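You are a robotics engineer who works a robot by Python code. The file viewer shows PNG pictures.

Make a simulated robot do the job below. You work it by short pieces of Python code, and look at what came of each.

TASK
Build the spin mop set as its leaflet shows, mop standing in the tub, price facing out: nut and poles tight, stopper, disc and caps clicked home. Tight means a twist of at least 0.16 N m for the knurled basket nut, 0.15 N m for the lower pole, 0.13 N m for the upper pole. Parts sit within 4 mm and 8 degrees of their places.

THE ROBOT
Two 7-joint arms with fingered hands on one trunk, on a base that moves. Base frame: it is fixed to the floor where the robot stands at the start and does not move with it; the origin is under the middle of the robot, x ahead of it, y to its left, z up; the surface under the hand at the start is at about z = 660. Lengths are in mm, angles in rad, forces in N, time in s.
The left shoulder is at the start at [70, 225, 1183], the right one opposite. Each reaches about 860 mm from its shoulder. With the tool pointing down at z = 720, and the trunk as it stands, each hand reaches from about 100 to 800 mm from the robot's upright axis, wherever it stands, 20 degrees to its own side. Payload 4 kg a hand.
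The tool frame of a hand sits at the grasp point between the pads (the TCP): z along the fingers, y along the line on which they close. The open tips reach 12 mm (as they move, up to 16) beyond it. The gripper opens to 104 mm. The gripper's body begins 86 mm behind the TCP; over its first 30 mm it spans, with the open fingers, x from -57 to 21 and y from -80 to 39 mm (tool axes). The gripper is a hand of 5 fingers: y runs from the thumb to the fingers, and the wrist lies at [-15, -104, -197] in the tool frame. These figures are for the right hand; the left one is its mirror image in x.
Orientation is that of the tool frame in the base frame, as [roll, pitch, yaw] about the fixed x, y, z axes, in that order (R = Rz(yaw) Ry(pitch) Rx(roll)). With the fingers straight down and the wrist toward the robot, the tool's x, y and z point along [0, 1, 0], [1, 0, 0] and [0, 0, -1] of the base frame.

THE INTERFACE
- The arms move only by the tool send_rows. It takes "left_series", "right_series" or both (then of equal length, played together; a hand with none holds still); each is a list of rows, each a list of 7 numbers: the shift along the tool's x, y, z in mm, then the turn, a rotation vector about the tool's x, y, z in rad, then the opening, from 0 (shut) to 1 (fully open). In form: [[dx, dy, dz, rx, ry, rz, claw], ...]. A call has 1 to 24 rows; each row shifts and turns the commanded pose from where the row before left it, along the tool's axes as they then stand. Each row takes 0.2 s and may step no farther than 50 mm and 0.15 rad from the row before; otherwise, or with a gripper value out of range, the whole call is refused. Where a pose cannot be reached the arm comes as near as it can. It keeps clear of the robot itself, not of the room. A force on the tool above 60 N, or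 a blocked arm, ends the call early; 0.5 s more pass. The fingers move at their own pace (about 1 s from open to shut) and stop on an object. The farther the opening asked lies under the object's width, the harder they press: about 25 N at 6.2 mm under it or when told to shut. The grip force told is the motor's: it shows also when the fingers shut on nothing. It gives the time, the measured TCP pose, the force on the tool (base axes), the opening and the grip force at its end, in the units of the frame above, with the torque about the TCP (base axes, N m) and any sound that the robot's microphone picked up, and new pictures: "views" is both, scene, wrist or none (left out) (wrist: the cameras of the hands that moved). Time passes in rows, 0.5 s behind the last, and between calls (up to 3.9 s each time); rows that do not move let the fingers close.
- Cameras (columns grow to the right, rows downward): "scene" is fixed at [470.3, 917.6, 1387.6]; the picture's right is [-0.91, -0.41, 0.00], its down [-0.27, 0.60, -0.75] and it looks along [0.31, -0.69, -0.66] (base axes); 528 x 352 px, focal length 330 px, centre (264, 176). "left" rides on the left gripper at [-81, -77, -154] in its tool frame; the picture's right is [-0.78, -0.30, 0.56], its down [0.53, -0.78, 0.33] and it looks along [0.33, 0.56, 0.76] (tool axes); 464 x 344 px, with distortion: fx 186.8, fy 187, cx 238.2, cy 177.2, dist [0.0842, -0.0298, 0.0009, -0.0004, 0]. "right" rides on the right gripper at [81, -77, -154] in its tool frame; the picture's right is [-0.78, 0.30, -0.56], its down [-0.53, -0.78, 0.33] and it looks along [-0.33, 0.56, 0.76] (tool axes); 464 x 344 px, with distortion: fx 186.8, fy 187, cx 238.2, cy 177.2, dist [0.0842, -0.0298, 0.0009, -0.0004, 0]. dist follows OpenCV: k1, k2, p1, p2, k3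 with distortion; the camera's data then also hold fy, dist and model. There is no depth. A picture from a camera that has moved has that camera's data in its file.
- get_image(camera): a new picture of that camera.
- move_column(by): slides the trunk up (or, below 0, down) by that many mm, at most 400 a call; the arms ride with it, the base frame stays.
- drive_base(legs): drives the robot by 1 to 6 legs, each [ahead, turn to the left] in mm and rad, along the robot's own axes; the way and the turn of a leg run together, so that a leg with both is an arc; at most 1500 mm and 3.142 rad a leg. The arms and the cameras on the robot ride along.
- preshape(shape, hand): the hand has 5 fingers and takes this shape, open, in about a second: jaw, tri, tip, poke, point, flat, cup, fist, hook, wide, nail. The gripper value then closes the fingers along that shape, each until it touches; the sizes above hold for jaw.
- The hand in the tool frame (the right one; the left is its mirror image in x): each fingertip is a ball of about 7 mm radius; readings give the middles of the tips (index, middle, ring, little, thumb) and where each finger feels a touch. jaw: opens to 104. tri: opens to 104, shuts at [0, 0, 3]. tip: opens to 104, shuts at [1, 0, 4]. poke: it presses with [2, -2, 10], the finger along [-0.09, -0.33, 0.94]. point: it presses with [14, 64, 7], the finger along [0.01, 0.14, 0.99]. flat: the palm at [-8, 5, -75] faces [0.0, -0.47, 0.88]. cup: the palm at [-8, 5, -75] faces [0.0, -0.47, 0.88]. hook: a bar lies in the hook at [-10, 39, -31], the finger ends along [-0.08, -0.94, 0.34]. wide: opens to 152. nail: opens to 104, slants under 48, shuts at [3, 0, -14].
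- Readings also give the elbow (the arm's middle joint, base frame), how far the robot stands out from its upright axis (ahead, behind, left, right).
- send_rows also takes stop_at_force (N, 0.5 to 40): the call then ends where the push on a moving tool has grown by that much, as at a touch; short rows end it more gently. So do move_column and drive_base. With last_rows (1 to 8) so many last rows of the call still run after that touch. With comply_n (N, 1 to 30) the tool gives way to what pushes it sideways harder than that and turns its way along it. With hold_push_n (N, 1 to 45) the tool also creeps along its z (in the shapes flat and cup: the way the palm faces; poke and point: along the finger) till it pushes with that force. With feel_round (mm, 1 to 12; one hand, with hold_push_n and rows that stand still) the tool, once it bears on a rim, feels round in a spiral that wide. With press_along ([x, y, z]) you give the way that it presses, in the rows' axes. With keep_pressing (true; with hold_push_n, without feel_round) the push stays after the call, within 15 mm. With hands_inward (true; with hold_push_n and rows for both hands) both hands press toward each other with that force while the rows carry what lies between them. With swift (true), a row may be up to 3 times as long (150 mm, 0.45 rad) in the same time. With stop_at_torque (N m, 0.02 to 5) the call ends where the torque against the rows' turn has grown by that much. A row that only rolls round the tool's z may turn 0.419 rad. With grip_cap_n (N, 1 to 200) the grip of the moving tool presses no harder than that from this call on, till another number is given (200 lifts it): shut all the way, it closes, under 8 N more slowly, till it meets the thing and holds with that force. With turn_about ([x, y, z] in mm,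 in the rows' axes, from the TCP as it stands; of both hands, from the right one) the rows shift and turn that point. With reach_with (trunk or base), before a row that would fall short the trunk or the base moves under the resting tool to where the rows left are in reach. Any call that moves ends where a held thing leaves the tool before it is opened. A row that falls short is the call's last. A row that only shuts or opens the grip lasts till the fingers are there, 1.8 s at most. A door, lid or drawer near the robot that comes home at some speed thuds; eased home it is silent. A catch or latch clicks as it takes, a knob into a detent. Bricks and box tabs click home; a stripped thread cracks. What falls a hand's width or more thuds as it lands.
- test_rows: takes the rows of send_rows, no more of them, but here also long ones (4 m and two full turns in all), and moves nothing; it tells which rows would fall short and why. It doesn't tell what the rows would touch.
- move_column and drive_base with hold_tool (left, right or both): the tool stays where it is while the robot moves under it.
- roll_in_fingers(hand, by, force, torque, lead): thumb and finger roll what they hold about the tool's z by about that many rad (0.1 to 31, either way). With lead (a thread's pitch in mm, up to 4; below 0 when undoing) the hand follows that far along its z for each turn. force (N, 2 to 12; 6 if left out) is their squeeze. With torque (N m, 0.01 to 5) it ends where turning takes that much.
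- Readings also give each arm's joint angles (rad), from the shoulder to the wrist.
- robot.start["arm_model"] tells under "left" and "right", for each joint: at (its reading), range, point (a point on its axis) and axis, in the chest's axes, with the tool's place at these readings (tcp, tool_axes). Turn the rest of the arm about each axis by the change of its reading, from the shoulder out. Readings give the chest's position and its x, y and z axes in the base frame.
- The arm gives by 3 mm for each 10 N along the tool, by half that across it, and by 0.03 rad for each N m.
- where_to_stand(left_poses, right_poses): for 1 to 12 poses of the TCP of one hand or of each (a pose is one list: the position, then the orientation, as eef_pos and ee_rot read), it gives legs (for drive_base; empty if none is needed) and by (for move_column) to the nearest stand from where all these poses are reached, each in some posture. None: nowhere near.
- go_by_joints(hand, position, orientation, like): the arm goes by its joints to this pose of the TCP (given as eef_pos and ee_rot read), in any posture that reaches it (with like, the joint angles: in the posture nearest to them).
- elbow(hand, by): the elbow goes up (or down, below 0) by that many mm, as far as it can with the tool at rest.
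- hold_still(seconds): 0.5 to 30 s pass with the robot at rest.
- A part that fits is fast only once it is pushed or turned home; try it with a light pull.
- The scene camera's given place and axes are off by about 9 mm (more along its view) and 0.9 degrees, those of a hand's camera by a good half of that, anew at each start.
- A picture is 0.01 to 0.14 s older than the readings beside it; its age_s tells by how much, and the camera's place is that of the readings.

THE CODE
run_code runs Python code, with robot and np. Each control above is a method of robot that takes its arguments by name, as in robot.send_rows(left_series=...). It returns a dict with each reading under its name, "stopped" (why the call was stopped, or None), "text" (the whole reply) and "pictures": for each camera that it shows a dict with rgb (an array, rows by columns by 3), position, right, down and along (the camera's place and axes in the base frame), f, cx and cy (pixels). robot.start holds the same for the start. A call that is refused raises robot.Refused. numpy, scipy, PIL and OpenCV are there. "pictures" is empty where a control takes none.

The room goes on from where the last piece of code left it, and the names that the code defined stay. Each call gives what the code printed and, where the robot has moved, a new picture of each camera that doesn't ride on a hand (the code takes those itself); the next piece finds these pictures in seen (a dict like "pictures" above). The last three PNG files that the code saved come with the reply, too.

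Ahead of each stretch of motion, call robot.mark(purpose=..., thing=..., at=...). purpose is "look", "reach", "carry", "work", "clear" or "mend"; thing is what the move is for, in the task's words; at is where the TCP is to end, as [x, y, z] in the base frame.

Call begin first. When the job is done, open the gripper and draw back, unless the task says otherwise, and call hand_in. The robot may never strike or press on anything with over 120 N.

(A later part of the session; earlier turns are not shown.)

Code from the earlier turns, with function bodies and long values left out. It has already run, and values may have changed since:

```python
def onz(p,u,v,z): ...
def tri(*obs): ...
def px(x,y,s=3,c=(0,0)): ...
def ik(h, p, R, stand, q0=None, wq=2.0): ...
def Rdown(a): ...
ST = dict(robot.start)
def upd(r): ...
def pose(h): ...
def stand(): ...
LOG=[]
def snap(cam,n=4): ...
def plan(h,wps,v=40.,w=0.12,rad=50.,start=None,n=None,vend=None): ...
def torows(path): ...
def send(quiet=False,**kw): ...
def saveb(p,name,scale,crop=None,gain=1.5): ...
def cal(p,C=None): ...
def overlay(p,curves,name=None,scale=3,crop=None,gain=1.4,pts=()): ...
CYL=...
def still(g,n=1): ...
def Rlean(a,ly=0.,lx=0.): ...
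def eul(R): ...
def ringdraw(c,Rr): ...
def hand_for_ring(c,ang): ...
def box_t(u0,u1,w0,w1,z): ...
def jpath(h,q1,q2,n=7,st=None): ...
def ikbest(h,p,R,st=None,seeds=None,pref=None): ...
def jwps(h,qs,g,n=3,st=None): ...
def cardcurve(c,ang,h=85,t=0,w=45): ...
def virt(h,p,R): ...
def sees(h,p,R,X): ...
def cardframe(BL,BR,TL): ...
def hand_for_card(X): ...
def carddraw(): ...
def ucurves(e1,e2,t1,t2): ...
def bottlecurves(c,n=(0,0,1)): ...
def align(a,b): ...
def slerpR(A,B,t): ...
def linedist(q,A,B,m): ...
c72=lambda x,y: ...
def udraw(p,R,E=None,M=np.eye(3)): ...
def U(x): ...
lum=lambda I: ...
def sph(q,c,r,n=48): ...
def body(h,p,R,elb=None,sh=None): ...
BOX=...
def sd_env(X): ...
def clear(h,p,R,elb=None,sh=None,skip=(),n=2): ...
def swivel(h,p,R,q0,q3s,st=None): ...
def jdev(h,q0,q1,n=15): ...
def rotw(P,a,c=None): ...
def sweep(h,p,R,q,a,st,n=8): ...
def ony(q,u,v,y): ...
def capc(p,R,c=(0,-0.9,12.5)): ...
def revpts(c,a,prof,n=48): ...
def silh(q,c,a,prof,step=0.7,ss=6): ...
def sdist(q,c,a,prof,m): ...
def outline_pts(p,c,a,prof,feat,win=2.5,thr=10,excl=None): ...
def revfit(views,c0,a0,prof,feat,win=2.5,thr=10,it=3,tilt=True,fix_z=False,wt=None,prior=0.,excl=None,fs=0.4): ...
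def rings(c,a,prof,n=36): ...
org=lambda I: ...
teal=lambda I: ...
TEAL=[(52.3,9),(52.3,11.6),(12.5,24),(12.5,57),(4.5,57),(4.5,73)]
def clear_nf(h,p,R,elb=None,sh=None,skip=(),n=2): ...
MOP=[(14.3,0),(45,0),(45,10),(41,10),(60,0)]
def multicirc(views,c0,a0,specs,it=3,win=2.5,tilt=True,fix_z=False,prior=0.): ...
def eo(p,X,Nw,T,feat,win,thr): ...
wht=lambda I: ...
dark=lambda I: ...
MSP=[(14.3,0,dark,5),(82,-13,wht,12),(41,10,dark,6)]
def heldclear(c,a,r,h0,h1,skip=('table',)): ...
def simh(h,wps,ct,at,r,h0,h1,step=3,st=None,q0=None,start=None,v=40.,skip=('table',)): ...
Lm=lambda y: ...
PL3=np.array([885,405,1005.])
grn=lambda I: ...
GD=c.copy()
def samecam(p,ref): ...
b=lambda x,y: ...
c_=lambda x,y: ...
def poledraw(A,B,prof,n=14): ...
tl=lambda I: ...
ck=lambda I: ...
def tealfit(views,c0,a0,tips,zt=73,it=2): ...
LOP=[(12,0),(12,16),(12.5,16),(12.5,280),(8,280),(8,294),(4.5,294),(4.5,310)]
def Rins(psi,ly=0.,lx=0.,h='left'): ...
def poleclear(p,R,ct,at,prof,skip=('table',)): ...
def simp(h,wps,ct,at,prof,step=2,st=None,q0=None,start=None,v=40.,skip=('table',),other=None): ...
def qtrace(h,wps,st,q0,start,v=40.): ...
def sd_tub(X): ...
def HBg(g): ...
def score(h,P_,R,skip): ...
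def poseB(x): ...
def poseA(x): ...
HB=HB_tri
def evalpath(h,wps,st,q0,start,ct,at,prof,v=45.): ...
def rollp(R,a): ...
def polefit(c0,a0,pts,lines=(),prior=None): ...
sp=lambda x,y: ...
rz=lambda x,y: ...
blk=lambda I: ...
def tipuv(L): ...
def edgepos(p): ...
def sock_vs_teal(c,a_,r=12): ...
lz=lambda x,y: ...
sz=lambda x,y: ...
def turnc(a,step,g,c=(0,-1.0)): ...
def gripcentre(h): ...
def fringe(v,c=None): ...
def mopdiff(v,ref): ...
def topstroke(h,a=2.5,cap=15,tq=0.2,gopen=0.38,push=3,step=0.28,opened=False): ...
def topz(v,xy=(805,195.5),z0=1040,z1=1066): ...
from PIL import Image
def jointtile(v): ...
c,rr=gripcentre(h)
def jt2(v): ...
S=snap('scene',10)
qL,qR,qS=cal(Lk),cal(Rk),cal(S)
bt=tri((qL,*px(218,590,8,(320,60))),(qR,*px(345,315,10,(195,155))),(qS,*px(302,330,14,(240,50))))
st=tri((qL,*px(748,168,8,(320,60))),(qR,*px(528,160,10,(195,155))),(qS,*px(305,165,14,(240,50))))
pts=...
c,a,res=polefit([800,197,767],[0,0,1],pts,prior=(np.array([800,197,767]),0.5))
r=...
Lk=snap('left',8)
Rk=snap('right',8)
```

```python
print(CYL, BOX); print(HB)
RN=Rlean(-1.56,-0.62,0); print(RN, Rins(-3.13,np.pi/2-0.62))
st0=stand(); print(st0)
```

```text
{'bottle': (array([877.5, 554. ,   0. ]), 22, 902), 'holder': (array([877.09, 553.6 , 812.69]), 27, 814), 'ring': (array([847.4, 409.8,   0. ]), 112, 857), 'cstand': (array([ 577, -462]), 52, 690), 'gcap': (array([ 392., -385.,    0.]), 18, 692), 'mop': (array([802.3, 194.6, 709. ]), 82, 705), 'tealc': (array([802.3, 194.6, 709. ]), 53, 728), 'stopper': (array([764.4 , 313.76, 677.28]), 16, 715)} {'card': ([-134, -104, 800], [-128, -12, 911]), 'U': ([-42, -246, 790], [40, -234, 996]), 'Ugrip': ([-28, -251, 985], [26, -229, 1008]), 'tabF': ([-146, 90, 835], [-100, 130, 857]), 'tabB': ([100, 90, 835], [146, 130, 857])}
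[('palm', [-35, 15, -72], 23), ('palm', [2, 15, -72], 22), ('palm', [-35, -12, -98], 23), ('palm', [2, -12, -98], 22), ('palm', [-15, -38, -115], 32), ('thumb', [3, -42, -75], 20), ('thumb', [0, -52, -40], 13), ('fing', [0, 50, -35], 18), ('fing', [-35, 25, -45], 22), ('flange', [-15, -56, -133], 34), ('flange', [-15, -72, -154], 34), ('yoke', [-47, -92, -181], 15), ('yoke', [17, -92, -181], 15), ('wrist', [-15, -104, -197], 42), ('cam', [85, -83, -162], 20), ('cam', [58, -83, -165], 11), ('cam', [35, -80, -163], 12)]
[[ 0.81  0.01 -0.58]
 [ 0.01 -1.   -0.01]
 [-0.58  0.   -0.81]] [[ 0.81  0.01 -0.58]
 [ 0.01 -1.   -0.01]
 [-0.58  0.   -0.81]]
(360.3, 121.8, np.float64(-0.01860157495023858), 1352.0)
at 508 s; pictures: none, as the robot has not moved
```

```python
PX=np.array([804.5,196.0])
def poledist(h,p,R,top=1080,r0=12.5,xy=PX):
    N,X,r=body(h,p,R); d=np.hypot(np.hypot(X[:,0]-xy[0],X[:,1]-xy[1]),np.maximum(X[:,2]-top,0))-r-r0; i=d.argmin(); return round(float(d[i])),N[i]
qL0=np.array(ST['left_joint angles']); out=[]
for psi in np.arange(-3.6,-1.2,0.15):
  for ly in (0.7,0.8,0.9,0.95,1.0,1.1):
    for lx in (-0.3,-0.15,0,0.15,0.3):
        R=Rins(psi,ly,lx); p=np.r_[803.2,195.5,756]-R@[0,-1,3.5]
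        c=clear('left',p,R,skip=('table','mop','tealc'),n=1)[0]; pd=poledist('left',p,R)
        out.append((min(c[0],pd[0]),round(psi,2),ly,lx,c,pd))
out.sort(key=lambda t:-t[0])
for o in out[:14]:
    R=Rins(*o[1:4]); p=np.r_[803.2,195.5,756]-R@[0,-1,3.5]; s=''
    for dz in (0,-40,-70,-100):
        q,e,pts=ik('left',p,R,(*st0[:3],st0[3]+dz),qL0); s+=' | %d e=%.0f'%(dz,e)
    print(o,s,q,clear('left',p,R,pts[3],pts[1],skip=('table','mop','tealc'),n=1))
```

```text
(14, np.float64(-2.7), 0.95, 0.3, (14, 'palm', 'tub'), (14, 'cam'))  | 0 e=1 | -40 e=0 | -70 e=0 | -100 e=0 [ 0.6   0.22 -0.64  1.    1.19 -1.56 -0.67] [(14, 'palm', 'tub')]
(11, np.float64(-3.0), 0.95, 0.15, (11, 'palm', 'tub'), (13, 'palm'))  | 0 e=14 | -40 e=0 | -70 e=0 | -100 e=0 [ 0.65  0.18 -0.65  0.87  1.24 -1.63 -0.95] [(11, 'palm', 'tub')]
(11, np.float64(-3.0), 1.0, 0.15, (14, 'palm', 'tub'), (11, 'palm'))  | 0 e=5 | -40 e=0 | -70 e=0 | -100 e=0 [ 0.62  0.2  -0.66  0.95  1.23 -1.6  -0.92] [(14, 'palm', 'tub')]
(11, np.float64(-2.85), 1.0, 0.15, (12, 'flange', 'ring'), (11, 'palm'))  | 0 e=0 | -40 e=0 | -70 e=0 | -100 e=0 [ 0.56  0.25 -0.62  1.05  1.23 -1.53 -0.8 ] [(12, 'flange', 'ring')]
(11, np.float64(-2.7), 0.9, 0.3, (11, 'palm', 'tub'), (20, 'palm'))  | 0 e=9 | -40 e=0 | -70 e=0 | -100 e=0 [ 0.62  0.2  -0.63  0.92  1.22 -1.59 -0.7 ] [(11, 'palm', 'tub')]
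(10, np.float64(-3.15), 1.0, 0.15, (10, 'flange', 'tub'), (11, 'palm'))  | 0 e=14 | -40 e=0 | -70 e=0 | -100 e=0 [ 0.68  0.15 -0.7   0.85  1.21 -1.66 -1.05] [(10, 'flange', 'tub')]
(9, np.float64(-3.15), 0.95, 0, (9, 'flange', 'tub'), (10, 'palm'))  | 0 e=21 | -40 e=1 | -70 e=0 | -100 e=0 [ 0.66  0.16 -0.62  0.79  1.3  -1.66 -1.11] [(9, 'flange', 'tub')]
(9, np.float64(-2.85), 0.95, 0.15, (9, 'flange', 'ring'), (13, 'palm'))  | 0 e=4 | -40 e=0 | -70 e=0 | -100 e=0 [ 0.58  0.23 -0.61  0.98  1.26 -1.56 -0.82] [(9, 'flange', 'ring')]
(9, np.float64(-2.85), 0.95, 0.3, (9, 'palm', 'tub'), (14, 'cam'))  | 0 e=10 | -40 e=0 | -70 e=0 | -100 e=0 [ 0.66  0.17 -0.68  0.9   1.19 -1.62 -0.8 ] [(9, 'palm', 'tub')]
(7, np.float64(-3.6), 1.1, 0.15, (13, 'flange', 'tub'), (7, 'palm'))  | 0 e=16 | -40 e=0 | -70 e=0 | -100 e=0 [ 0.76  0.09 -0.85  0.81  1.15 -1.76 -1.38] [(13, 'flange', 'tub')]
(7, np.float64(-3.15), 1.0, 0, (14, 'flange', 'ring'), (7, 'palm'))  | 0 e=13 | -40 e=0 | -70 e=0 | -100 e=0 [ 0.63  0.19 -0.62  0.88  1.29 -1.63 -1.09] [(14, 'flange', 'ring')]
(7, np.float64(-2.7), 1.0, 0.3, (17, 'palm', 'tub'), (7, 'cam'))  | 0 e=0 | -40 e=0 | -70 e=0 | -100 e=0 [ 0.58  0.24 -0.65  1.07  1.17 -1.54 -0.64] [(17, 'palm', 'tub')]
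(7, np.float64(-2.55), 1.0, 0.3, (11, 'flange', 'ring'), (7, 'cam'))  | 0 e=0 | -40 e=0 | -70 e=0 | -100 e=0 [ 0.51  0.27 -0.61  1.16  1.16 -1.48 -0.51] [(11, 'flange', 'ring')]
(6, np.float64(-3.45), 1.1, 0.15, (15, 'flange', 'tub'), (6, 'palm'))  | 0 e=11 | -40 e=0 | -70 e=0 | -100 e=0 [ 0.72  0.13 -0.8   0.87  1.17 -1.72 -1.26] [(15, 'flange', 'tub')]
at 508 s; pictures: none, as the robot has not moved
```

```python
out=[]
for psi in np.arange(-3.0,-2.45,0.05):
  for ly in (0.9,0.93,0.96,0.99,1.02):
    for lx in (0.1,0.15,0.2,0.25,0.3):
        R=Rins(psi,ly,lx); p=np.r_[803.2,195.5,755]-R@[0,-1,3.5]
        c=clear('left',p,R,skip=('table','mop','tealc'),n=1)[0]; pd=poledist('left',p,R)
        out.append((min(c[0],pd[0]),round(psi,2),ly,lx,c,pd))
out.sort(key=lambda t:-t[0])
for o in out[:12]:
    R=Rins(*o[1:4]); p=np.r_[803.2,195.5,755]-R@[0,-1,3.5]
    q,e,pts=ik('left',p,R,st0,qL0); print(o,'e=%.1f'%e,q)
S=snap('scene',8)
saveb(Lk,'l.png',8,crop=(310,60,430,170)); saveb(Rk,'r.png',10,crop=(195,155,275,235)); saveb(S,'s.png',14,crop=(240,50,280,100),gain=1.4)
```

```text
(15, np.float64(-2.75), 0.96, 0.25, (15, 'flange', 'ring'), (16, 'palm')) e=0.8 [ 0.76 -0.01 -0.58  0.21  1.16 -1.32 -1.19]
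(14, np.float64(-2.85), 0.96, 0.2, (14, 'palm', 'tub'), (14, 'palm')) e=4.5 [ 0.79 -0.03 -0.62  0.14  1.21 -1.33 -1.29]
(14, np.float64(-2.85), 0.99, 0.25, (14, 'palm', 'tub'), (14, 'cam')) e=1.8 [ 0.79 -0.04 -0.61  0.16  1.13 -1.32 -1.26]
(14, np.float64(-2.8), 0.99, 0.25, (15, 'palm', 'tub'), (14, 'cam')) e=0.4 [ 0.73  0.   -0.62  0.29  1.15 -1.33 -1.17]
(14, np.float64(-2.75), 0.99, 0.25, (17, 'flange', 'ring'), (14, 'palm')) e=0.2 [ 0.69  0.04 -0.62  0.4   1.16 -1.32 -1.1 ]
(14, np.float64(-2.7), 0.99, 0.25, (14, 'flange', 'ring'), (14, 'palm')) e=0.2 [ 0.65  0.07 -0.61  0.48  1.17 -1.31 -1.03]
(13, np.float64(-2.95), 0.96, 0.15, (13, 'palm', 'tub'), (13, 'palm')) e=9.2 [ 0.8  -0.03 -0.7   0.13  1.29 -1.35 -1.37]
(13, np.float64(-2.95), 0.99, 0.2, (13, 'palm', 'tub'), (13, 'palm')) e=5.8 [ 0.8  -0.05 -0.66  0.14  1.19 -1.34 -1.35]
(13, np.float64(-2.9), 0.96, 0.15, (13, 'flange', 'ring'), (13, 'palm')) e=5.9 [ 0.79 -0.02 -0.6   0.14  1.22 -1.34 -1.35]
(13, np.float64(-2.9), 0.99, 0.2, (14, 'palm', 'tub'), (13, 'palm')) e=2.7 [ 0.79 -0.04 -0.6   0.15  1.15 -1.33 -1.32]
(13, np.float64(-2.85), 0.99, 0.2, (16, 'palm', 'tub'), (13, 'palm')) e=0.5 [ 0.74 -0.   -0.6   0.25  1.16 -1.33 -1.25]
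(13, np.float64(-2.8), 0.96, 0.25, (13, 'palm', 'tub'), (16, 'palm')) e=3.6 [ 0.79 -0.03 -0.61  0.14  1.17 -1.32 -1.24]
at 508 s; pictures: l.png, r.png, s.png
```

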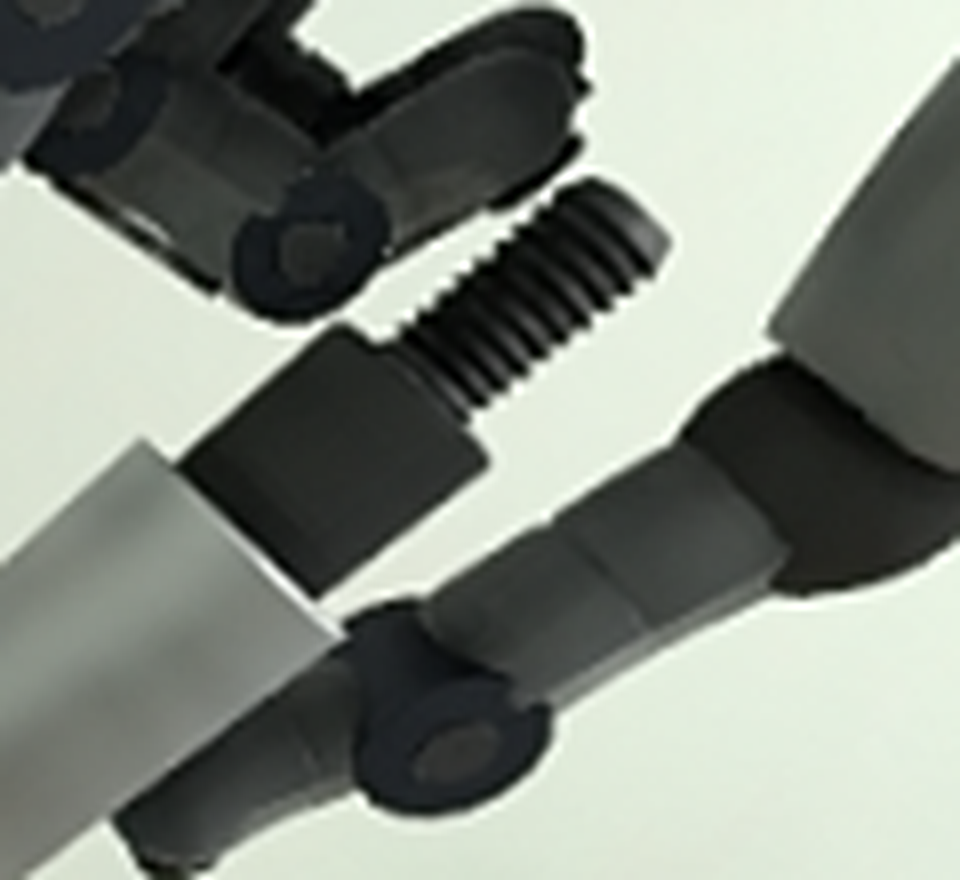

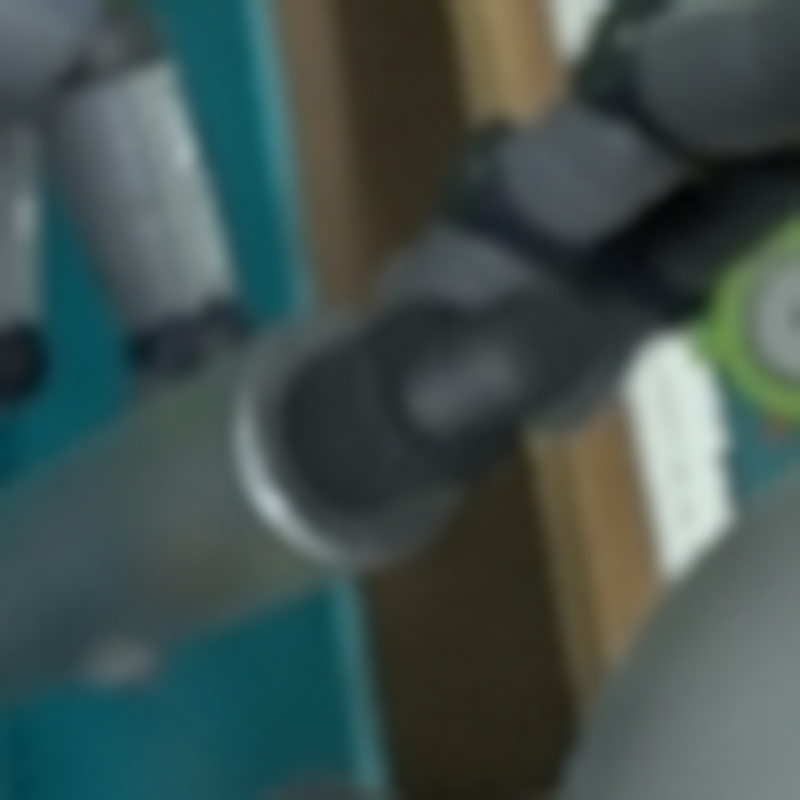

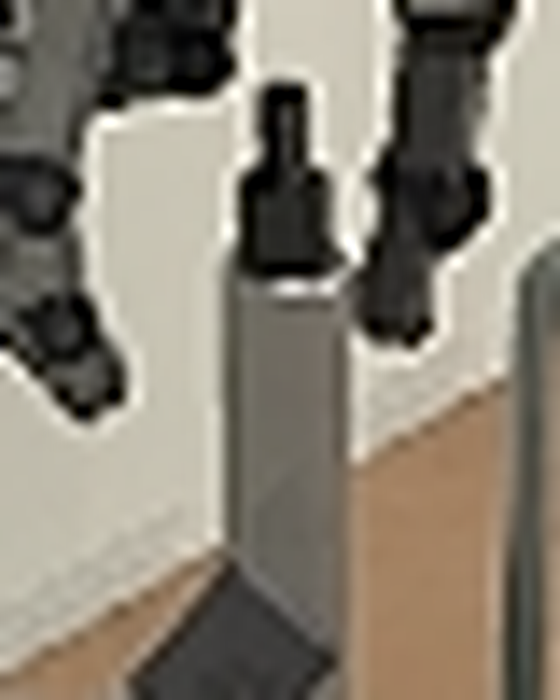

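```python
qL,qR,qS=cal(Lk),cal(Rk),cal(S)
bt=tri((qL,*px(246,538,8,(310,60))),(qR,*px(358,440,10,(195,155))),(qS,*px(287,265,14,(240,50)))); print(bt)
print('R only',onz(qR,*px(358,440,10,(195,155)),1047.4))
p,R=pose('right'); print(R.T@(bt[0]-p))
RN=Rins(-2.75,0.97,0.24); pN=np.r_[803.2,195.5,755]-RN@[0,-1,3.5]
st1=(*st0[:3],st0[3]-40)
pl,Rl=pose('left')
def onaxis(R,z,xy=(804,196.5),c=(0,-1,3.5)): return np.r_[xy,z]-R@np.array(c,float)
Rm=slerpR(Rl,RN,0.6)
wl=[(onaxis(Rm,905),Rm,0.42),(onaxis(RN,870),RN,0.42),(onaxis(RN,790),RN,0.40)]
qr,e,ptsr=ik('right',np.array([807,197,1036.]),R,st1,ST['right_joint angles']); print(qr,e)
oth=body('right',np.array([807,197,1036.]),R,ptsr[3],ptsr[1])
q=qL0
for pp,RR,g in plan('left',wl+[(pN,RN)],v=30):
    q,e,pts=ik('left',pp,RR,st1,q); N,X,r=body('left',pp,RR,pts[3],pts[1])
    D=np.linalg.norm(X[:,None]-oth[1][None],axis=2)-r[:,None]-oth[2][None]; i,j=np.unravel_index(D.argmin(),D.shape)
    print(pp.round(0),'e=%.1f'%e,q,clear('left',pp,RR,pts[3],pts[1],skip=('table','mop','tealc'),n=1),poledist('left',pp,RR),round(D.min()),N[i],oth[0][j])
```

```text
(array([ 803.83,  196.27, 1049.17]), array([0.77, 0.31, 0.9 ]))
R only [ 804.89  196.15 1047.4 ]
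[ 21.81  -2.69 -18.84]
[ 0.9   0.24 -1.13  1.94  0.65 -1.45  0.55] 0.003865934820942188
[804. 199. 936.] e=0.0 [-0.11  0.27 -0.05  1.69  1.6  -0.97 -0.04] [(44, 'palm', 'ring')] (26, 'fing') 81 palm fing
[804. 199. 934.] e=0.0 [-0.09  0.28 -0.06  1.67  1.6  -0.99 -0.05] [(45, 'palm', 'ring')] (26, 'fing') 80 palm fing
[804. 199. 931.] e=0.0 [-0.03  0.32 -0.1   1.63  1.6  -1.06 -0.08] [(47, 'palm', 'ring')] (27, 'fing') 78 palm fing
[805. 199. 927.] e=0.0 [ 0.03  0.34 -0.14  1.59  1.59 -1.12 -0.12] [(49, 'palm', 'ring')] (28, 'fing') 76 palm fing
[805. 199. 923.] e=0.0 [ 0.1   0.36 -0.18  1.55  1.57 -1.19 -0.16] [(52, 'palm', 'ring')] (29, 'fing') 75 palm fing
[805. 198. 919.] e=0.0 [ 0.17  0.38 -0.23  1.51  1.56 -1.25 -0.2 ] [(56, 'palm', 'ring')] (28, 'fing') 71 palm fing
[806. 198. 915.] e=0.0 [ 0.23  0.39 -0.28  1.47  1.53 -1.31 -0.23] [(61, 'palm', 'ring')] (28, 'fing') 62 cam fing
[806. 198. 911.] e=0.0 [ 0.3   0.39 -0.33  1.43  1.51 -1.37 -0.28] [(65, 'palm', 'ring')] (26, 'palm') 51 cam fing
[806. 197. 906.] e=0.0 [ 0.36  0.39 -0.38  1.39  1.48 -1.42 -0.32] [(65, 'fing', 'tub')] (24, 'palm') 40 cam fing
[807. 197. 900.] e=0.0 [ 0.42  0.38 -0.44  1.35  1.44 -1.47 -0.37] [(61, 'fing', 'tub')] (21, 'palm') 29 cam fing
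[807. 197. 893.] e=0.0 [ 0.47  0.36 -0.49  1.31  1.4  -1.51 -0.42] [(56, 'fing', 'tub')] (19, 'palm') 17 cam fing
[806. 196. 886.] e=0.0 [ 0.52  0.35 -0.55  1.28  1.36 -1.55 -0.47] [(52, 'fing', 'tub')] (17, 'palm') 6 cam fing
[806. 196. 875.] e=0.0 [ 0.56  0.32 -0.61  1.23  1.32 -1.58 -0.53] [(46, 'fing', 'tub')] (16, 'palm') -4 cam fing
[806. 196. 848.] e=0.0 [ 0.59  0.29 -0.66  1.13  1.27 -1.56 -0.62] [(34, 'palm', 'tub')] (15, 'palm') 2 cam fing
[806. 196. 819.] e=0.0 [ 0.59  0.26 -0.68  1.03  1.26 -1.52 -0.7 ] [(23, 'palm', 'tub')] (15, 'palm') 26 cam fing
[806. 195. 790.] e=0.0 [ 0.6   0.22 -0.69  0.9   1.25 -1.47 -0.79] [(19, 'palm', 'tub')] (15, 'palm') 53 cam fing
[806. 195. 765.] e=0.0 [ 0.62  0.18 -0.7   0.77  1.24 -1.42 -0.87] [(17, 'palm', 'tub')] (15, 'palm') 77 cam fing
[806. 195. 758.] e=0.0 [ 0.63  0.16 -0.7   0.72  1.24 -1.41 -0.9 ] [(14, 'flange', 'ring')] (15, 'palm') 80 fore fing
at 508 s; pictures: none, as the robot has not moved
```

```python
RR0=Rdown(1.2)
oth=body('right',np.array([806,197,1036.]),RR0,ptsr[3],ptsr[1])
def score(R,z):
    pp=onaxis(R,z); N,X,r=body('left',pp,R)
    D=(np.linalg.norm(X[:,None]-oth[1][None],axis=2)-r[:,None]-oth[2][None]).min()
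    return clear('left',pp,R,skip=('table','mop','tealc'),n=1)[0][0],poledist('left',pp,R)[0],round(D)
for z in (905,880,855,830,805,780):
    out=[]
    for psi in np.arange(-2.9,-1.9,0.1):
        for ly in np.arange(0.4,1.0,0.05):
            for lx in (0,0.08,0.16,0.24):
                s=score(Rins(psi,ly,lx),z); out.append((min(s[0],s[1]+4,s[2]-4),round(psi,2),round(ly,2),lx,s))
    out.sort(key=lambda t:-t[0]); print(z,out[:3])
```

```text
905 [(34, np.float64(-2.9), np.float64(0.5), 0, (50, 30, 47)), (34, np.float64(-2.9), np.float64(0.5), 0.08, (49, 30, 46)), (34, np.float64(-2.9), np.float64(0.55), 0.08, (53, 30, 38))]
880 [(34, np.float64(-2.8), np.float64(0.55), 0.08, (34, 30, 41)), (34, np.float64(-2.7), np.float64(0.5), 0, (35, 30, 52)), (34, np.float64(-2.7), np.float64(0.55), 0.08, (36, 30, 40))]
855 [(30, np.float64(-2.5), np.float64(0.65), 0.08, (30, 27, 36)), (29, np.float64(-2.7), np.float64(0.65), 0, (29, 26, 42)), (29, np.float64(-2.6), np.float64(0.65), 0, (29, 26, 43))]
830 [(24, np.float64(-2.7), np.float64(0.8), 0.08, (24, 20, 33)), (24, np.float64(-2.6), np.float64(0.8), 0.08, (26, 20, 34)), (24, np.float64(-2.4), np.float64(0.8), 0.16, (24, 21, 28))]
805 [(22, np.float64(-2.6), np.float64(0.9), 0.24, (22, 18, 35)), (22, np.float64(-2.5), np.float64(0.9), 0.24, (24, 18, 35)), (20, np.float64(-2.8), np.float64(0.9), 0.16, (20, 16, 39))]
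780 [(19, np.float64(-2.7), np.float64(0.95), 0.24, (19, 16, 57)), (18, np.float64(-2.8), np.float64(0.95), 0.16, (19, 14, 61)), (16, np.float64(-2.9), np.float64(0.95), 0.08, (16, 12, 68))]
at 508 s; pictures: none, as the robot has not moved
```

```python
robot.mark(purpose='mend',thing='teal disc',at=[806,196,1036])
r=upd(robot.move_column(by=-40,hold_tool='both')); print(r['stopped'],stand(),pose('left')[0],pose('right')[0],r.get('heard'))
p,R=pose('right')
Rg=Rdown(1.5); pg=np.r_[805.3,196.3,1036]-Rg@[0,-1,0]
rows=torows(plan('right',[(pg,Rg,0.40)],v=12,w=0.2))
r=send(right=rows+still(0.0,1),grip_cap_n=16,quiet=True)
c,rr=gripcentre('right'); p,R=pose('right'); print(r['stopped'],p,c,rr,(p+R@np.r_[c,0]),ST['right_grasp_force'],ST['right_contact_force'],r.get('heard'))
Lk=snap('left',8); print(Lk['id'],topz(Lk))
```

```text
None (359.6, 122.6, np.float64(-0.01860157495023858), 1311.5) [802.8 200.6 936.9] [ 822.1  182.3 1031.9] None
Traceback (most recent call last):
  File "code290", line 6, in <module>
    r=send(right=rows+still(0.0,1),grip_cap_n=16,quiet=True)
  File "code9", line 50, in send
    r=upd(robot.send_rows(**{h+'_series':s[i:i+m] for h,s in ser.items()},**kw))
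          ~~~~~~~~~~~~~~~^^^^^^^^^^^^^^^^^^^^^^^^^^^^^^^^^^^^^^^^^^^^^^^^^^^^^^
Refused: row 2 steps farther than a row can; nothing moved
at 509 s; pictures: scene
```

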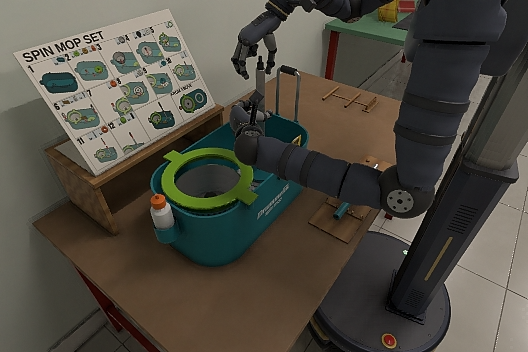

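```python
rows=torows(plan('right',[(pg,Rg,0.40)],v=12,w=0.135))
r=send(right=rows+still(0.0,1),grip_cap_n=16,quiet=True)
c,rr=gripcentre('right'); p,R=pose('right'); print(r['stopped'],p,c,rr,(p+R@np.r_[c,0]),ST['right_grasp_force'],ST['right_contact_force'],r.get('heard'))
Lk=snap('left',8); print(Lk['id'],topz(Lk))
```

```text
None [ 805.7  198.4 1034.7] [ 0.43 -2.41] 17.495444871231022 [ 805.1   196.03 1034.7 ] 9.0 [-0.4, 0.2, 0.7] None
292 1062.2
at 513 s; pictures: scene
```

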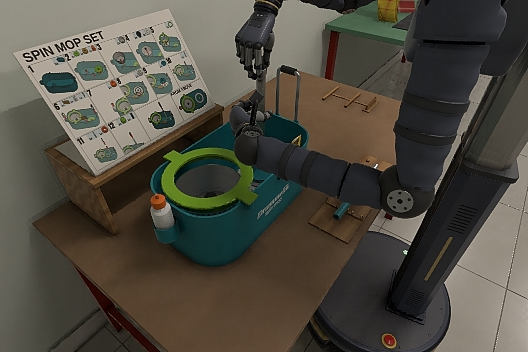

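```python
ST.pop('heard',None)
r=send(right=still(0.0,6),hold_push_n=7,quiet=True)
c,rr=gripcentre('right'); p,R=pose('right'); print(r['stopped'],p,c,rr,ST['right_grasp_force'],ST['right_contact_force'],ST['right_mean force'],r.get('heard'))
```

```text
None [ 805.7  198.  1032.2] [ 1.97 -0.77] 16.590851957531235 16.0 [0.8, -1.8, 7.1] [0.76, -0.49, 5.16] None
at 514 s; pictures: scene
```

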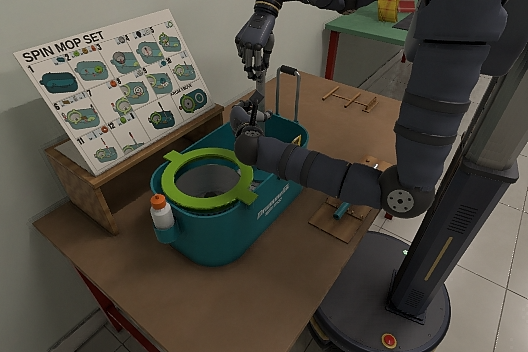

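```python
Lk=snap('left',10); Rk=snap('right',10); print(Lk['id'],Rk['id'])
Image.fromarray(np.vstack([np.hstack([jt2(LOG[281]),jt2(LOG[276])]),np.hstack([jt2(LOG[289]),jt2(Lk)])])).save('z.png')
saveb(Lk,'l.png',2); saveb(Rk,'r.png',2)
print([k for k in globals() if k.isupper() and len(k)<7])
```

```text
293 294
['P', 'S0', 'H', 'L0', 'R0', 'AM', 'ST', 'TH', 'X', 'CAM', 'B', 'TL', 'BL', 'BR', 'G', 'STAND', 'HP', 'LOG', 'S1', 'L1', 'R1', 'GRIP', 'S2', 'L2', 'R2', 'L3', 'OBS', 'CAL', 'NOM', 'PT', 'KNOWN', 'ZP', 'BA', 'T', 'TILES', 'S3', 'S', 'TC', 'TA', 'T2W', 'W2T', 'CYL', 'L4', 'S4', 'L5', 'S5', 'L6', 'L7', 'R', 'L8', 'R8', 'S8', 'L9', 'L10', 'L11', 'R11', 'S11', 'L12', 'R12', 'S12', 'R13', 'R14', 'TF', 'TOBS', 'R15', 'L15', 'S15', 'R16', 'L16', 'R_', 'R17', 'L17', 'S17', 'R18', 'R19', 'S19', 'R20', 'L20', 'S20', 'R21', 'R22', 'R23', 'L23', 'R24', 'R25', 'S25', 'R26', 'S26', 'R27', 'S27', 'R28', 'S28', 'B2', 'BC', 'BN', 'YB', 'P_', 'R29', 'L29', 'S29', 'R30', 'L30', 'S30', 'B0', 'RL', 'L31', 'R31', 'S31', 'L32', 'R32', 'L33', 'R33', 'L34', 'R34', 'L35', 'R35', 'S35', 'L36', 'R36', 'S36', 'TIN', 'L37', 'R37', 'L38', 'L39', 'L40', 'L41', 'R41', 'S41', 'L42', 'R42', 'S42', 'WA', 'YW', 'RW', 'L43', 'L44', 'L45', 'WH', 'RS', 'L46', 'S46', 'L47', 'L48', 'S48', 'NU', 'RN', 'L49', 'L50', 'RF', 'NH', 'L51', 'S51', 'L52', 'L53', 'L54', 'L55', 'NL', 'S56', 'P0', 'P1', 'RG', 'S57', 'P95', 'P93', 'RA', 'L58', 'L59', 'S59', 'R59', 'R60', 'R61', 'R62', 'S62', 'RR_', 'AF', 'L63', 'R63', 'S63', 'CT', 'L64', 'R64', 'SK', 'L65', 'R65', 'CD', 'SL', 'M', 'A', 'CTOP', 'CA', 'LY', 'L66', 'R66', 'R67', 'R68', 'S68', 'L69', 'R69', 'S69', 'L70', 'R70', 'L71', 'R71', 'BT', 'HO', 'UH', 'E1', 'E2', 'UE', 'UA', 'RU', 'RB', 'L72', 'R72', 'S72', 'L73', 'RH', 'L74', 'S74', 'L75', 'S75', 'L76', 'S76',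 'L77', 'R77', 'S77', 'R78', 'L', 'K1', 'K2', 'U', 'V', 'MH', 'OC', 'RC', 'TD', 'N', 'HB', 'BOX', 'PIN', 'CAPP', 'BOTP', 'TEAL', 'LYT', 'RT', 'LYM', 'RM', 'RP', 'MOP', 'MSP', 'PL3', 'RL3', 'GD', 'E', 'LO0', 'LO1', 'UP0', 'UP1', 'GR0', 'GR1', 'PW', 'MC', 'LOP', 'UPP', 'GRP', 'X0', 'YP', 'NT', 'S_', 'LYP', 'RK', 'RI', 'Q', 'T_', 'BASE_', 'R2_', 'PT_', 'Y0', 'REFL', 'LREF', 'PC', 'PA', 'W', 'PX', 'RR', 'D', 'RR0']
at 514 s; pictures: z.png, l.png, r.png
```

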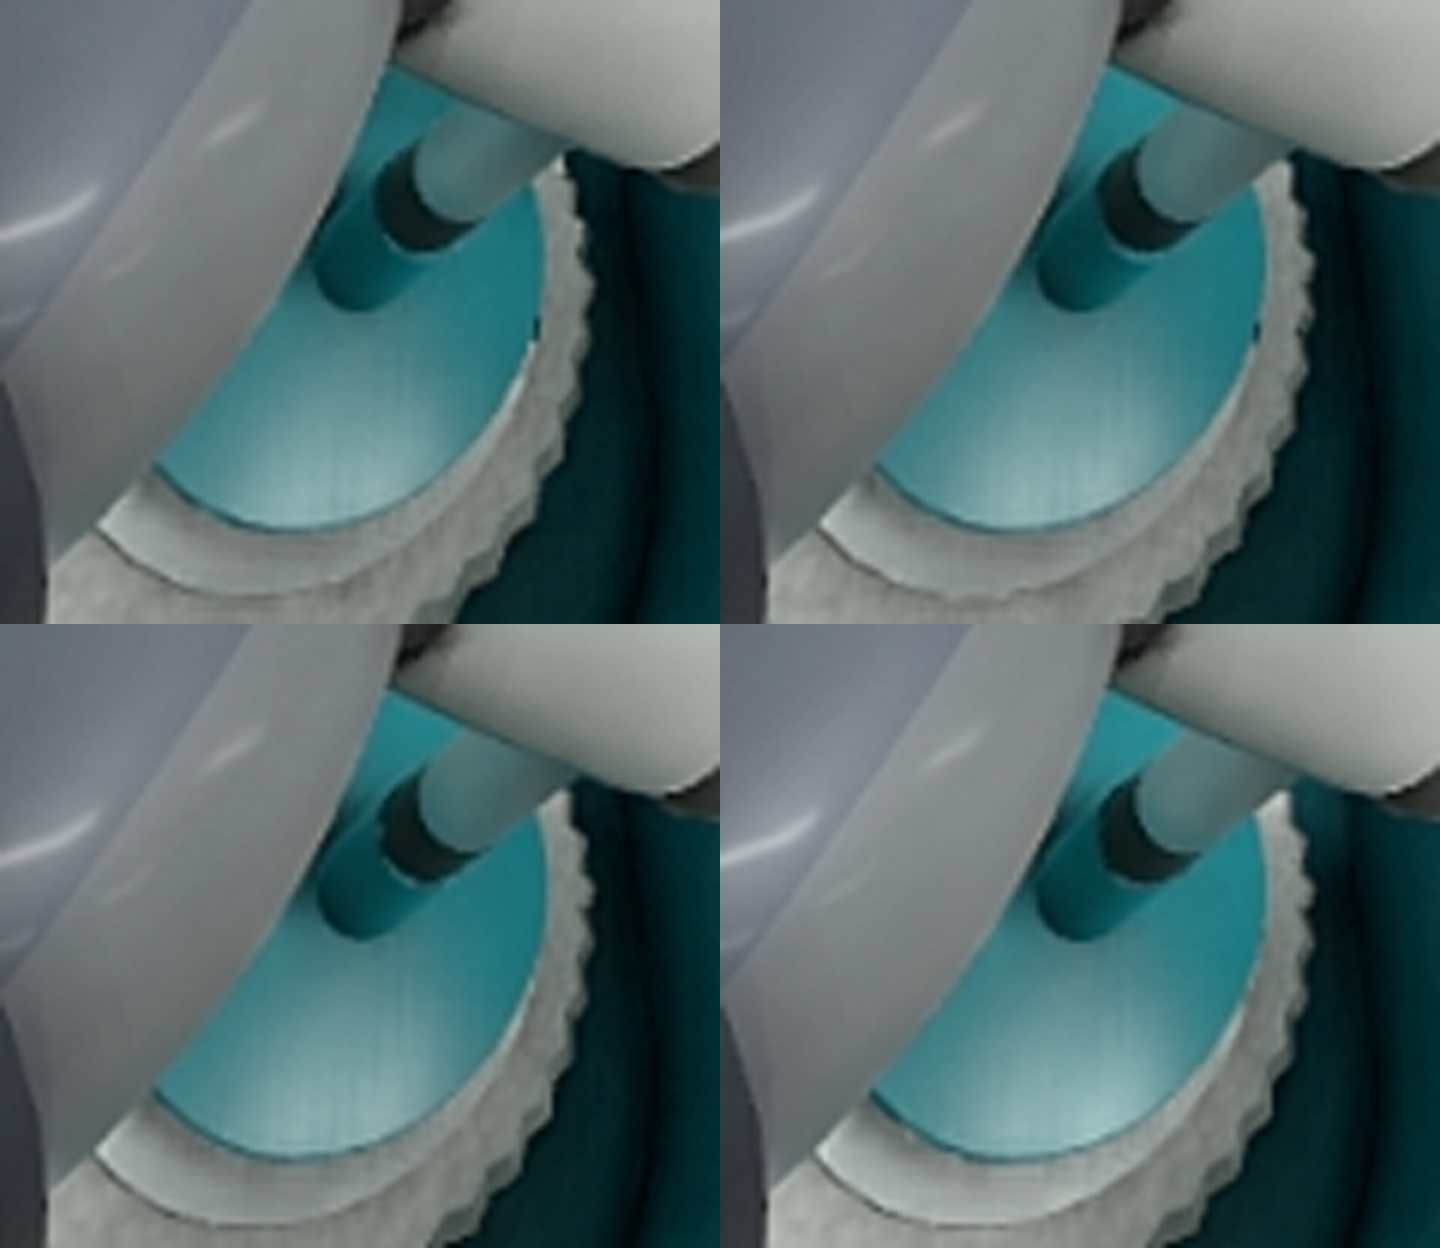

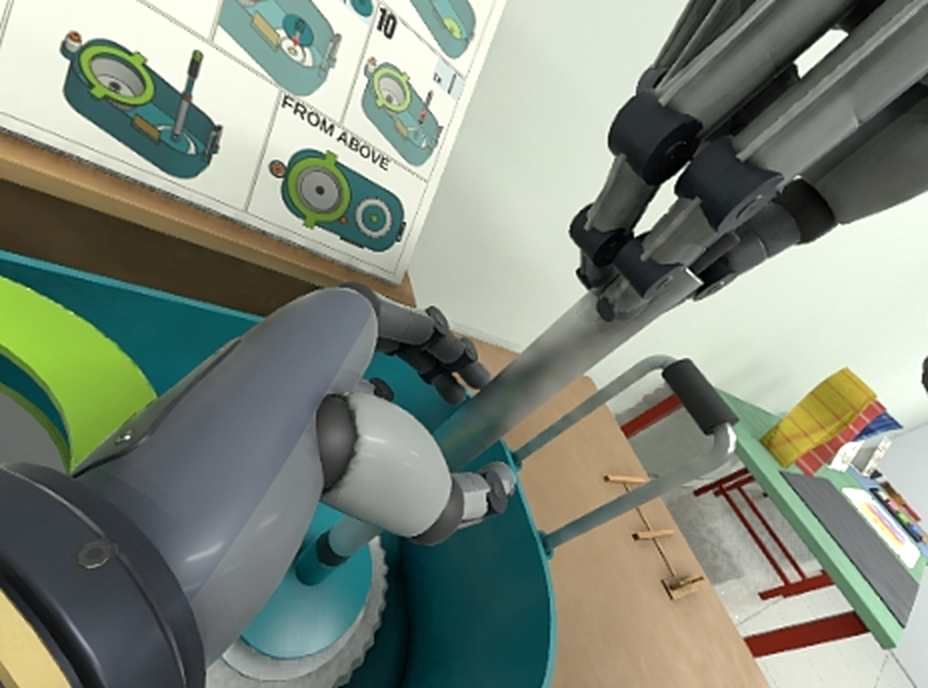

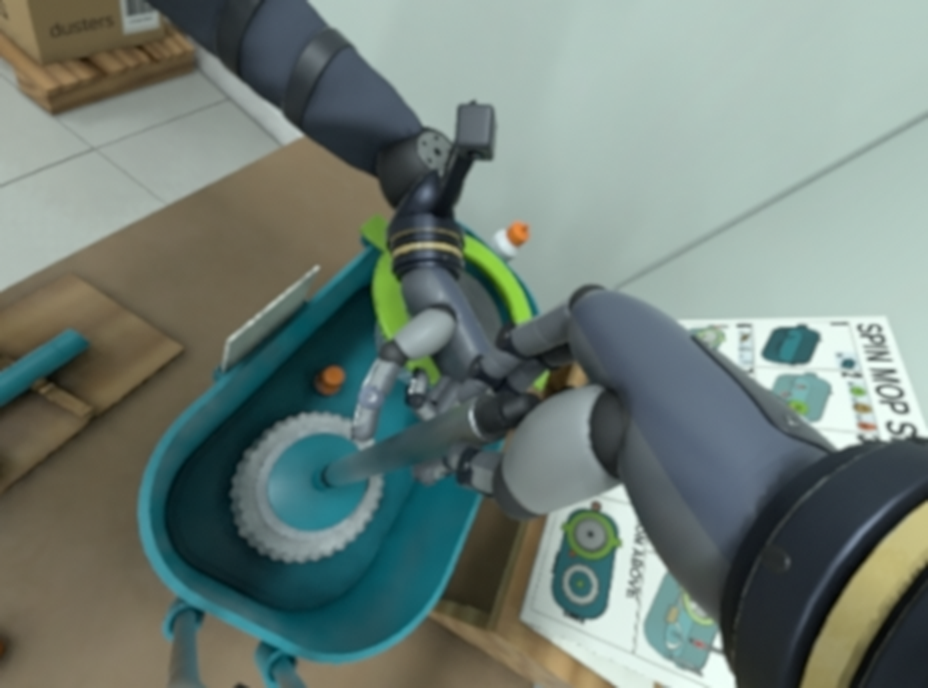

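```python
print(TEAL); print(MOP); print(MSP); print(PL3, GD)
print([ (p['id'],p['cam'],p['t']) for p in LOG[195:240]])
```

```text
[(52.3, 9), (52.3, 11.6), (12.5, 24), (12.5, 57), (4.5, 57), (4.5, 73)]
[(14.3, 0), (45, 0), (45, 10), (41, 10), (60, 0)]
[(14.3, 0, <function <lambda> at 0x7f91ae5ba5c0>, 5), (82, -13, <function <lambda> at 0x7f91ae9059e0>, 12), (41, 10, <function <lambda> at 0x7f91ae5ba5c0>, 6)]
[ 885.  405. 1005.] [803.28 194.04 682.65]
[(195, 'scene', 348.2), (196, 'left', 352.3), (197, 'scene', 352.3), (198, 'right', 352.3), (199, 'left', 357.4), (200, 'scene', 357.4), (201, 'left', 360.1), (202, 'right', 363.8), (203, 'right', 366.7), (204, 'right', 369.2), (205, 'scene', 369.2), (206, 'left', 369.2), (207, 'right', 373.6), (208, 'left', 373.6), (209, 'scene', 373.6), (210, 'right', 376.8), (211, 'left', 376.8), (212, 'scene', 376.8), (213, 'right', 378.4), (214, 'left', 378.4), (215, 'scene', 378.4), (216, 'right', 380.9), (217, 'left', 380.9), (218, 'right', 382.2), (219, 'left', 382.2), (220, 'right', 387.3), (221, 'left', 387.3), (222, 'right', 391.1), (223, 'left', 391.1), (224, 'right', 393.9), (225, 'left', 393.9), (226, 'right', 395.3), (227, 'left', 395.3), (228, 'right', 396.2), (229, 'left', 396.2), (230, 'left', 404.4), (231, 'right', 404.4), (232, 'scene', 404.4), (233, 'left', 409.9), (234, 'scene', 409.9), (235, 'left', 416.2), (236, 'right', 416.2), (237, 'scene', 416.2), (238, 'left', 417.5), (239, 'right', 417.5)]
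at 514 s; pictures: none, as the robot has not moved
```

```python
ST.pop('heard',None); prev=Lk
r=send(right=[[0,0,-2.5,0,0,0,0.0]]*4+still(0.0,3),stop_at_force=14,quiet=True)
c,rr=gripcentre('right'); p,R=pose('right'); print(r['stopped'],p,c,rr,ST['right_grasp_force'],ST['right_contact_force'],ST['right_mean force'],r.get('heard'))
Lk=snap('left',10); Rk=snap('right',10); print(Lk['id'],Rk['id'])
Image.fromarray(np.hstack([jt2(prev),jt2(Lk)])).save('z.png')
saveb(Rk,'r.png',8,crop=(105,190,215,295),gain=1.5)
```

```text
None [ 805.5  197.5 1037.8] [ 1.88 -0.74] 16.60403325451143 16.1 [0.3, 0.6, -1.6] [0.17, -0.22, -1.59] None
295 296
at 516 s; pictures: scene, z.png, r.png
```

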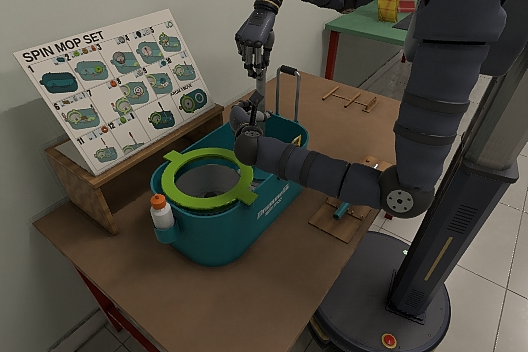

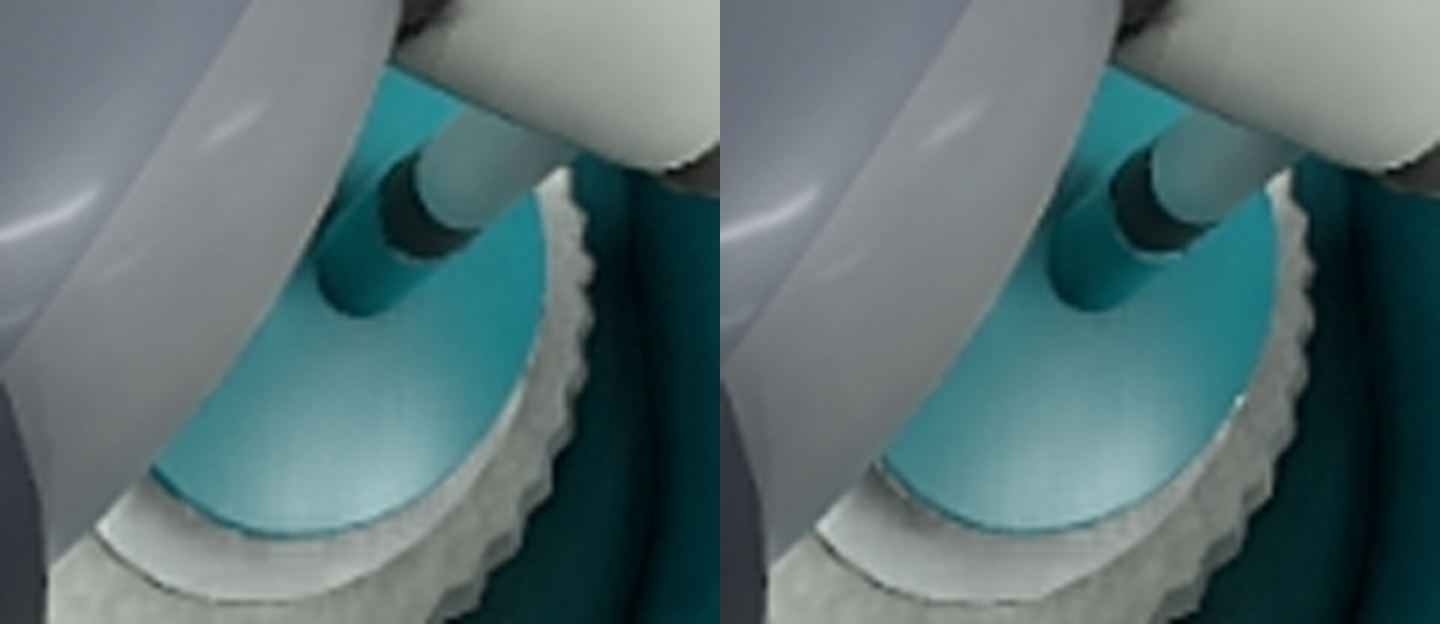

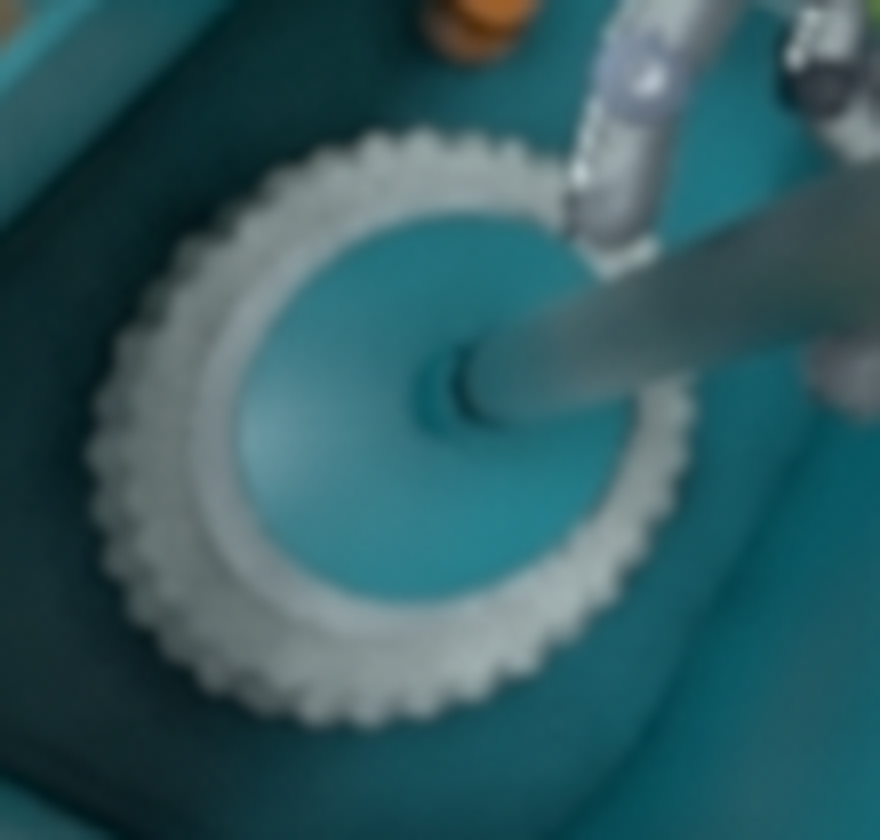

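```python
ST.pop('heard',None); prev=Lk; Rprev=Rk
r=send(right=[[0,0,-3,0,0,0,0.0]]*3+still(0.0,3),quiet=True)
c,rr=gripcentre('right'); p,R=pose('right'); print(r['stopped'],p,c,rr,ST['right_grasp_force'],ST['right_contact_force'],ST['right_mean force'],r.get('heard'))
Lk=snap('left',10); Rk=snap('right',10); print(Lk['id'],Rk['id'])
Image.fromarray(np.hstack([jt2(prev),jt2(Lk)])).save('z.png')
saveb(Rk,'r.png',8,crop=(105,190,215,295),gain=1.5)
for v in ([LOG[293],LOG[294]],[LOG[295],LOG[296]],[Lk,Rk]):
    for q in v:
        print(q['id'],revfit([q],[803,195.5,709+(q['id']>294)*4+(q['id']>296)*9],[0,0,1],TEAL[:2],tl,tilt=False,fix_z=True)[::2])
```

```text
None [ 805.9  197.2 1048.4] [ 1.88 -0.74] 16.60403325451143 16.1 [0.4, -0.3, -1.6] [0.02, -0.13, -1.08] None
297 298
293 (array([803.17, 196.84, 709.  ]), [(114, 0.14, -0.05)])
294 (array([802.65, 196.03, 709.  ]), [(127, 0.29, -0.29)])
295 (array([802.27, 194.06, 713.  ]), [(105, 0.14, -0.03)])
296 (array([804.9, 195.2, 713. ]), [(127, 0.24, -0.24)])
297 (array([802.67, 193.74, 722.  ]), [(102, 0.09, -0.03)])
298 (array([805.21, 196.  , 722.  ]), [(124, 0.28, -0.27)])
at 517 s; pictures: scene, z.png, r.png
```

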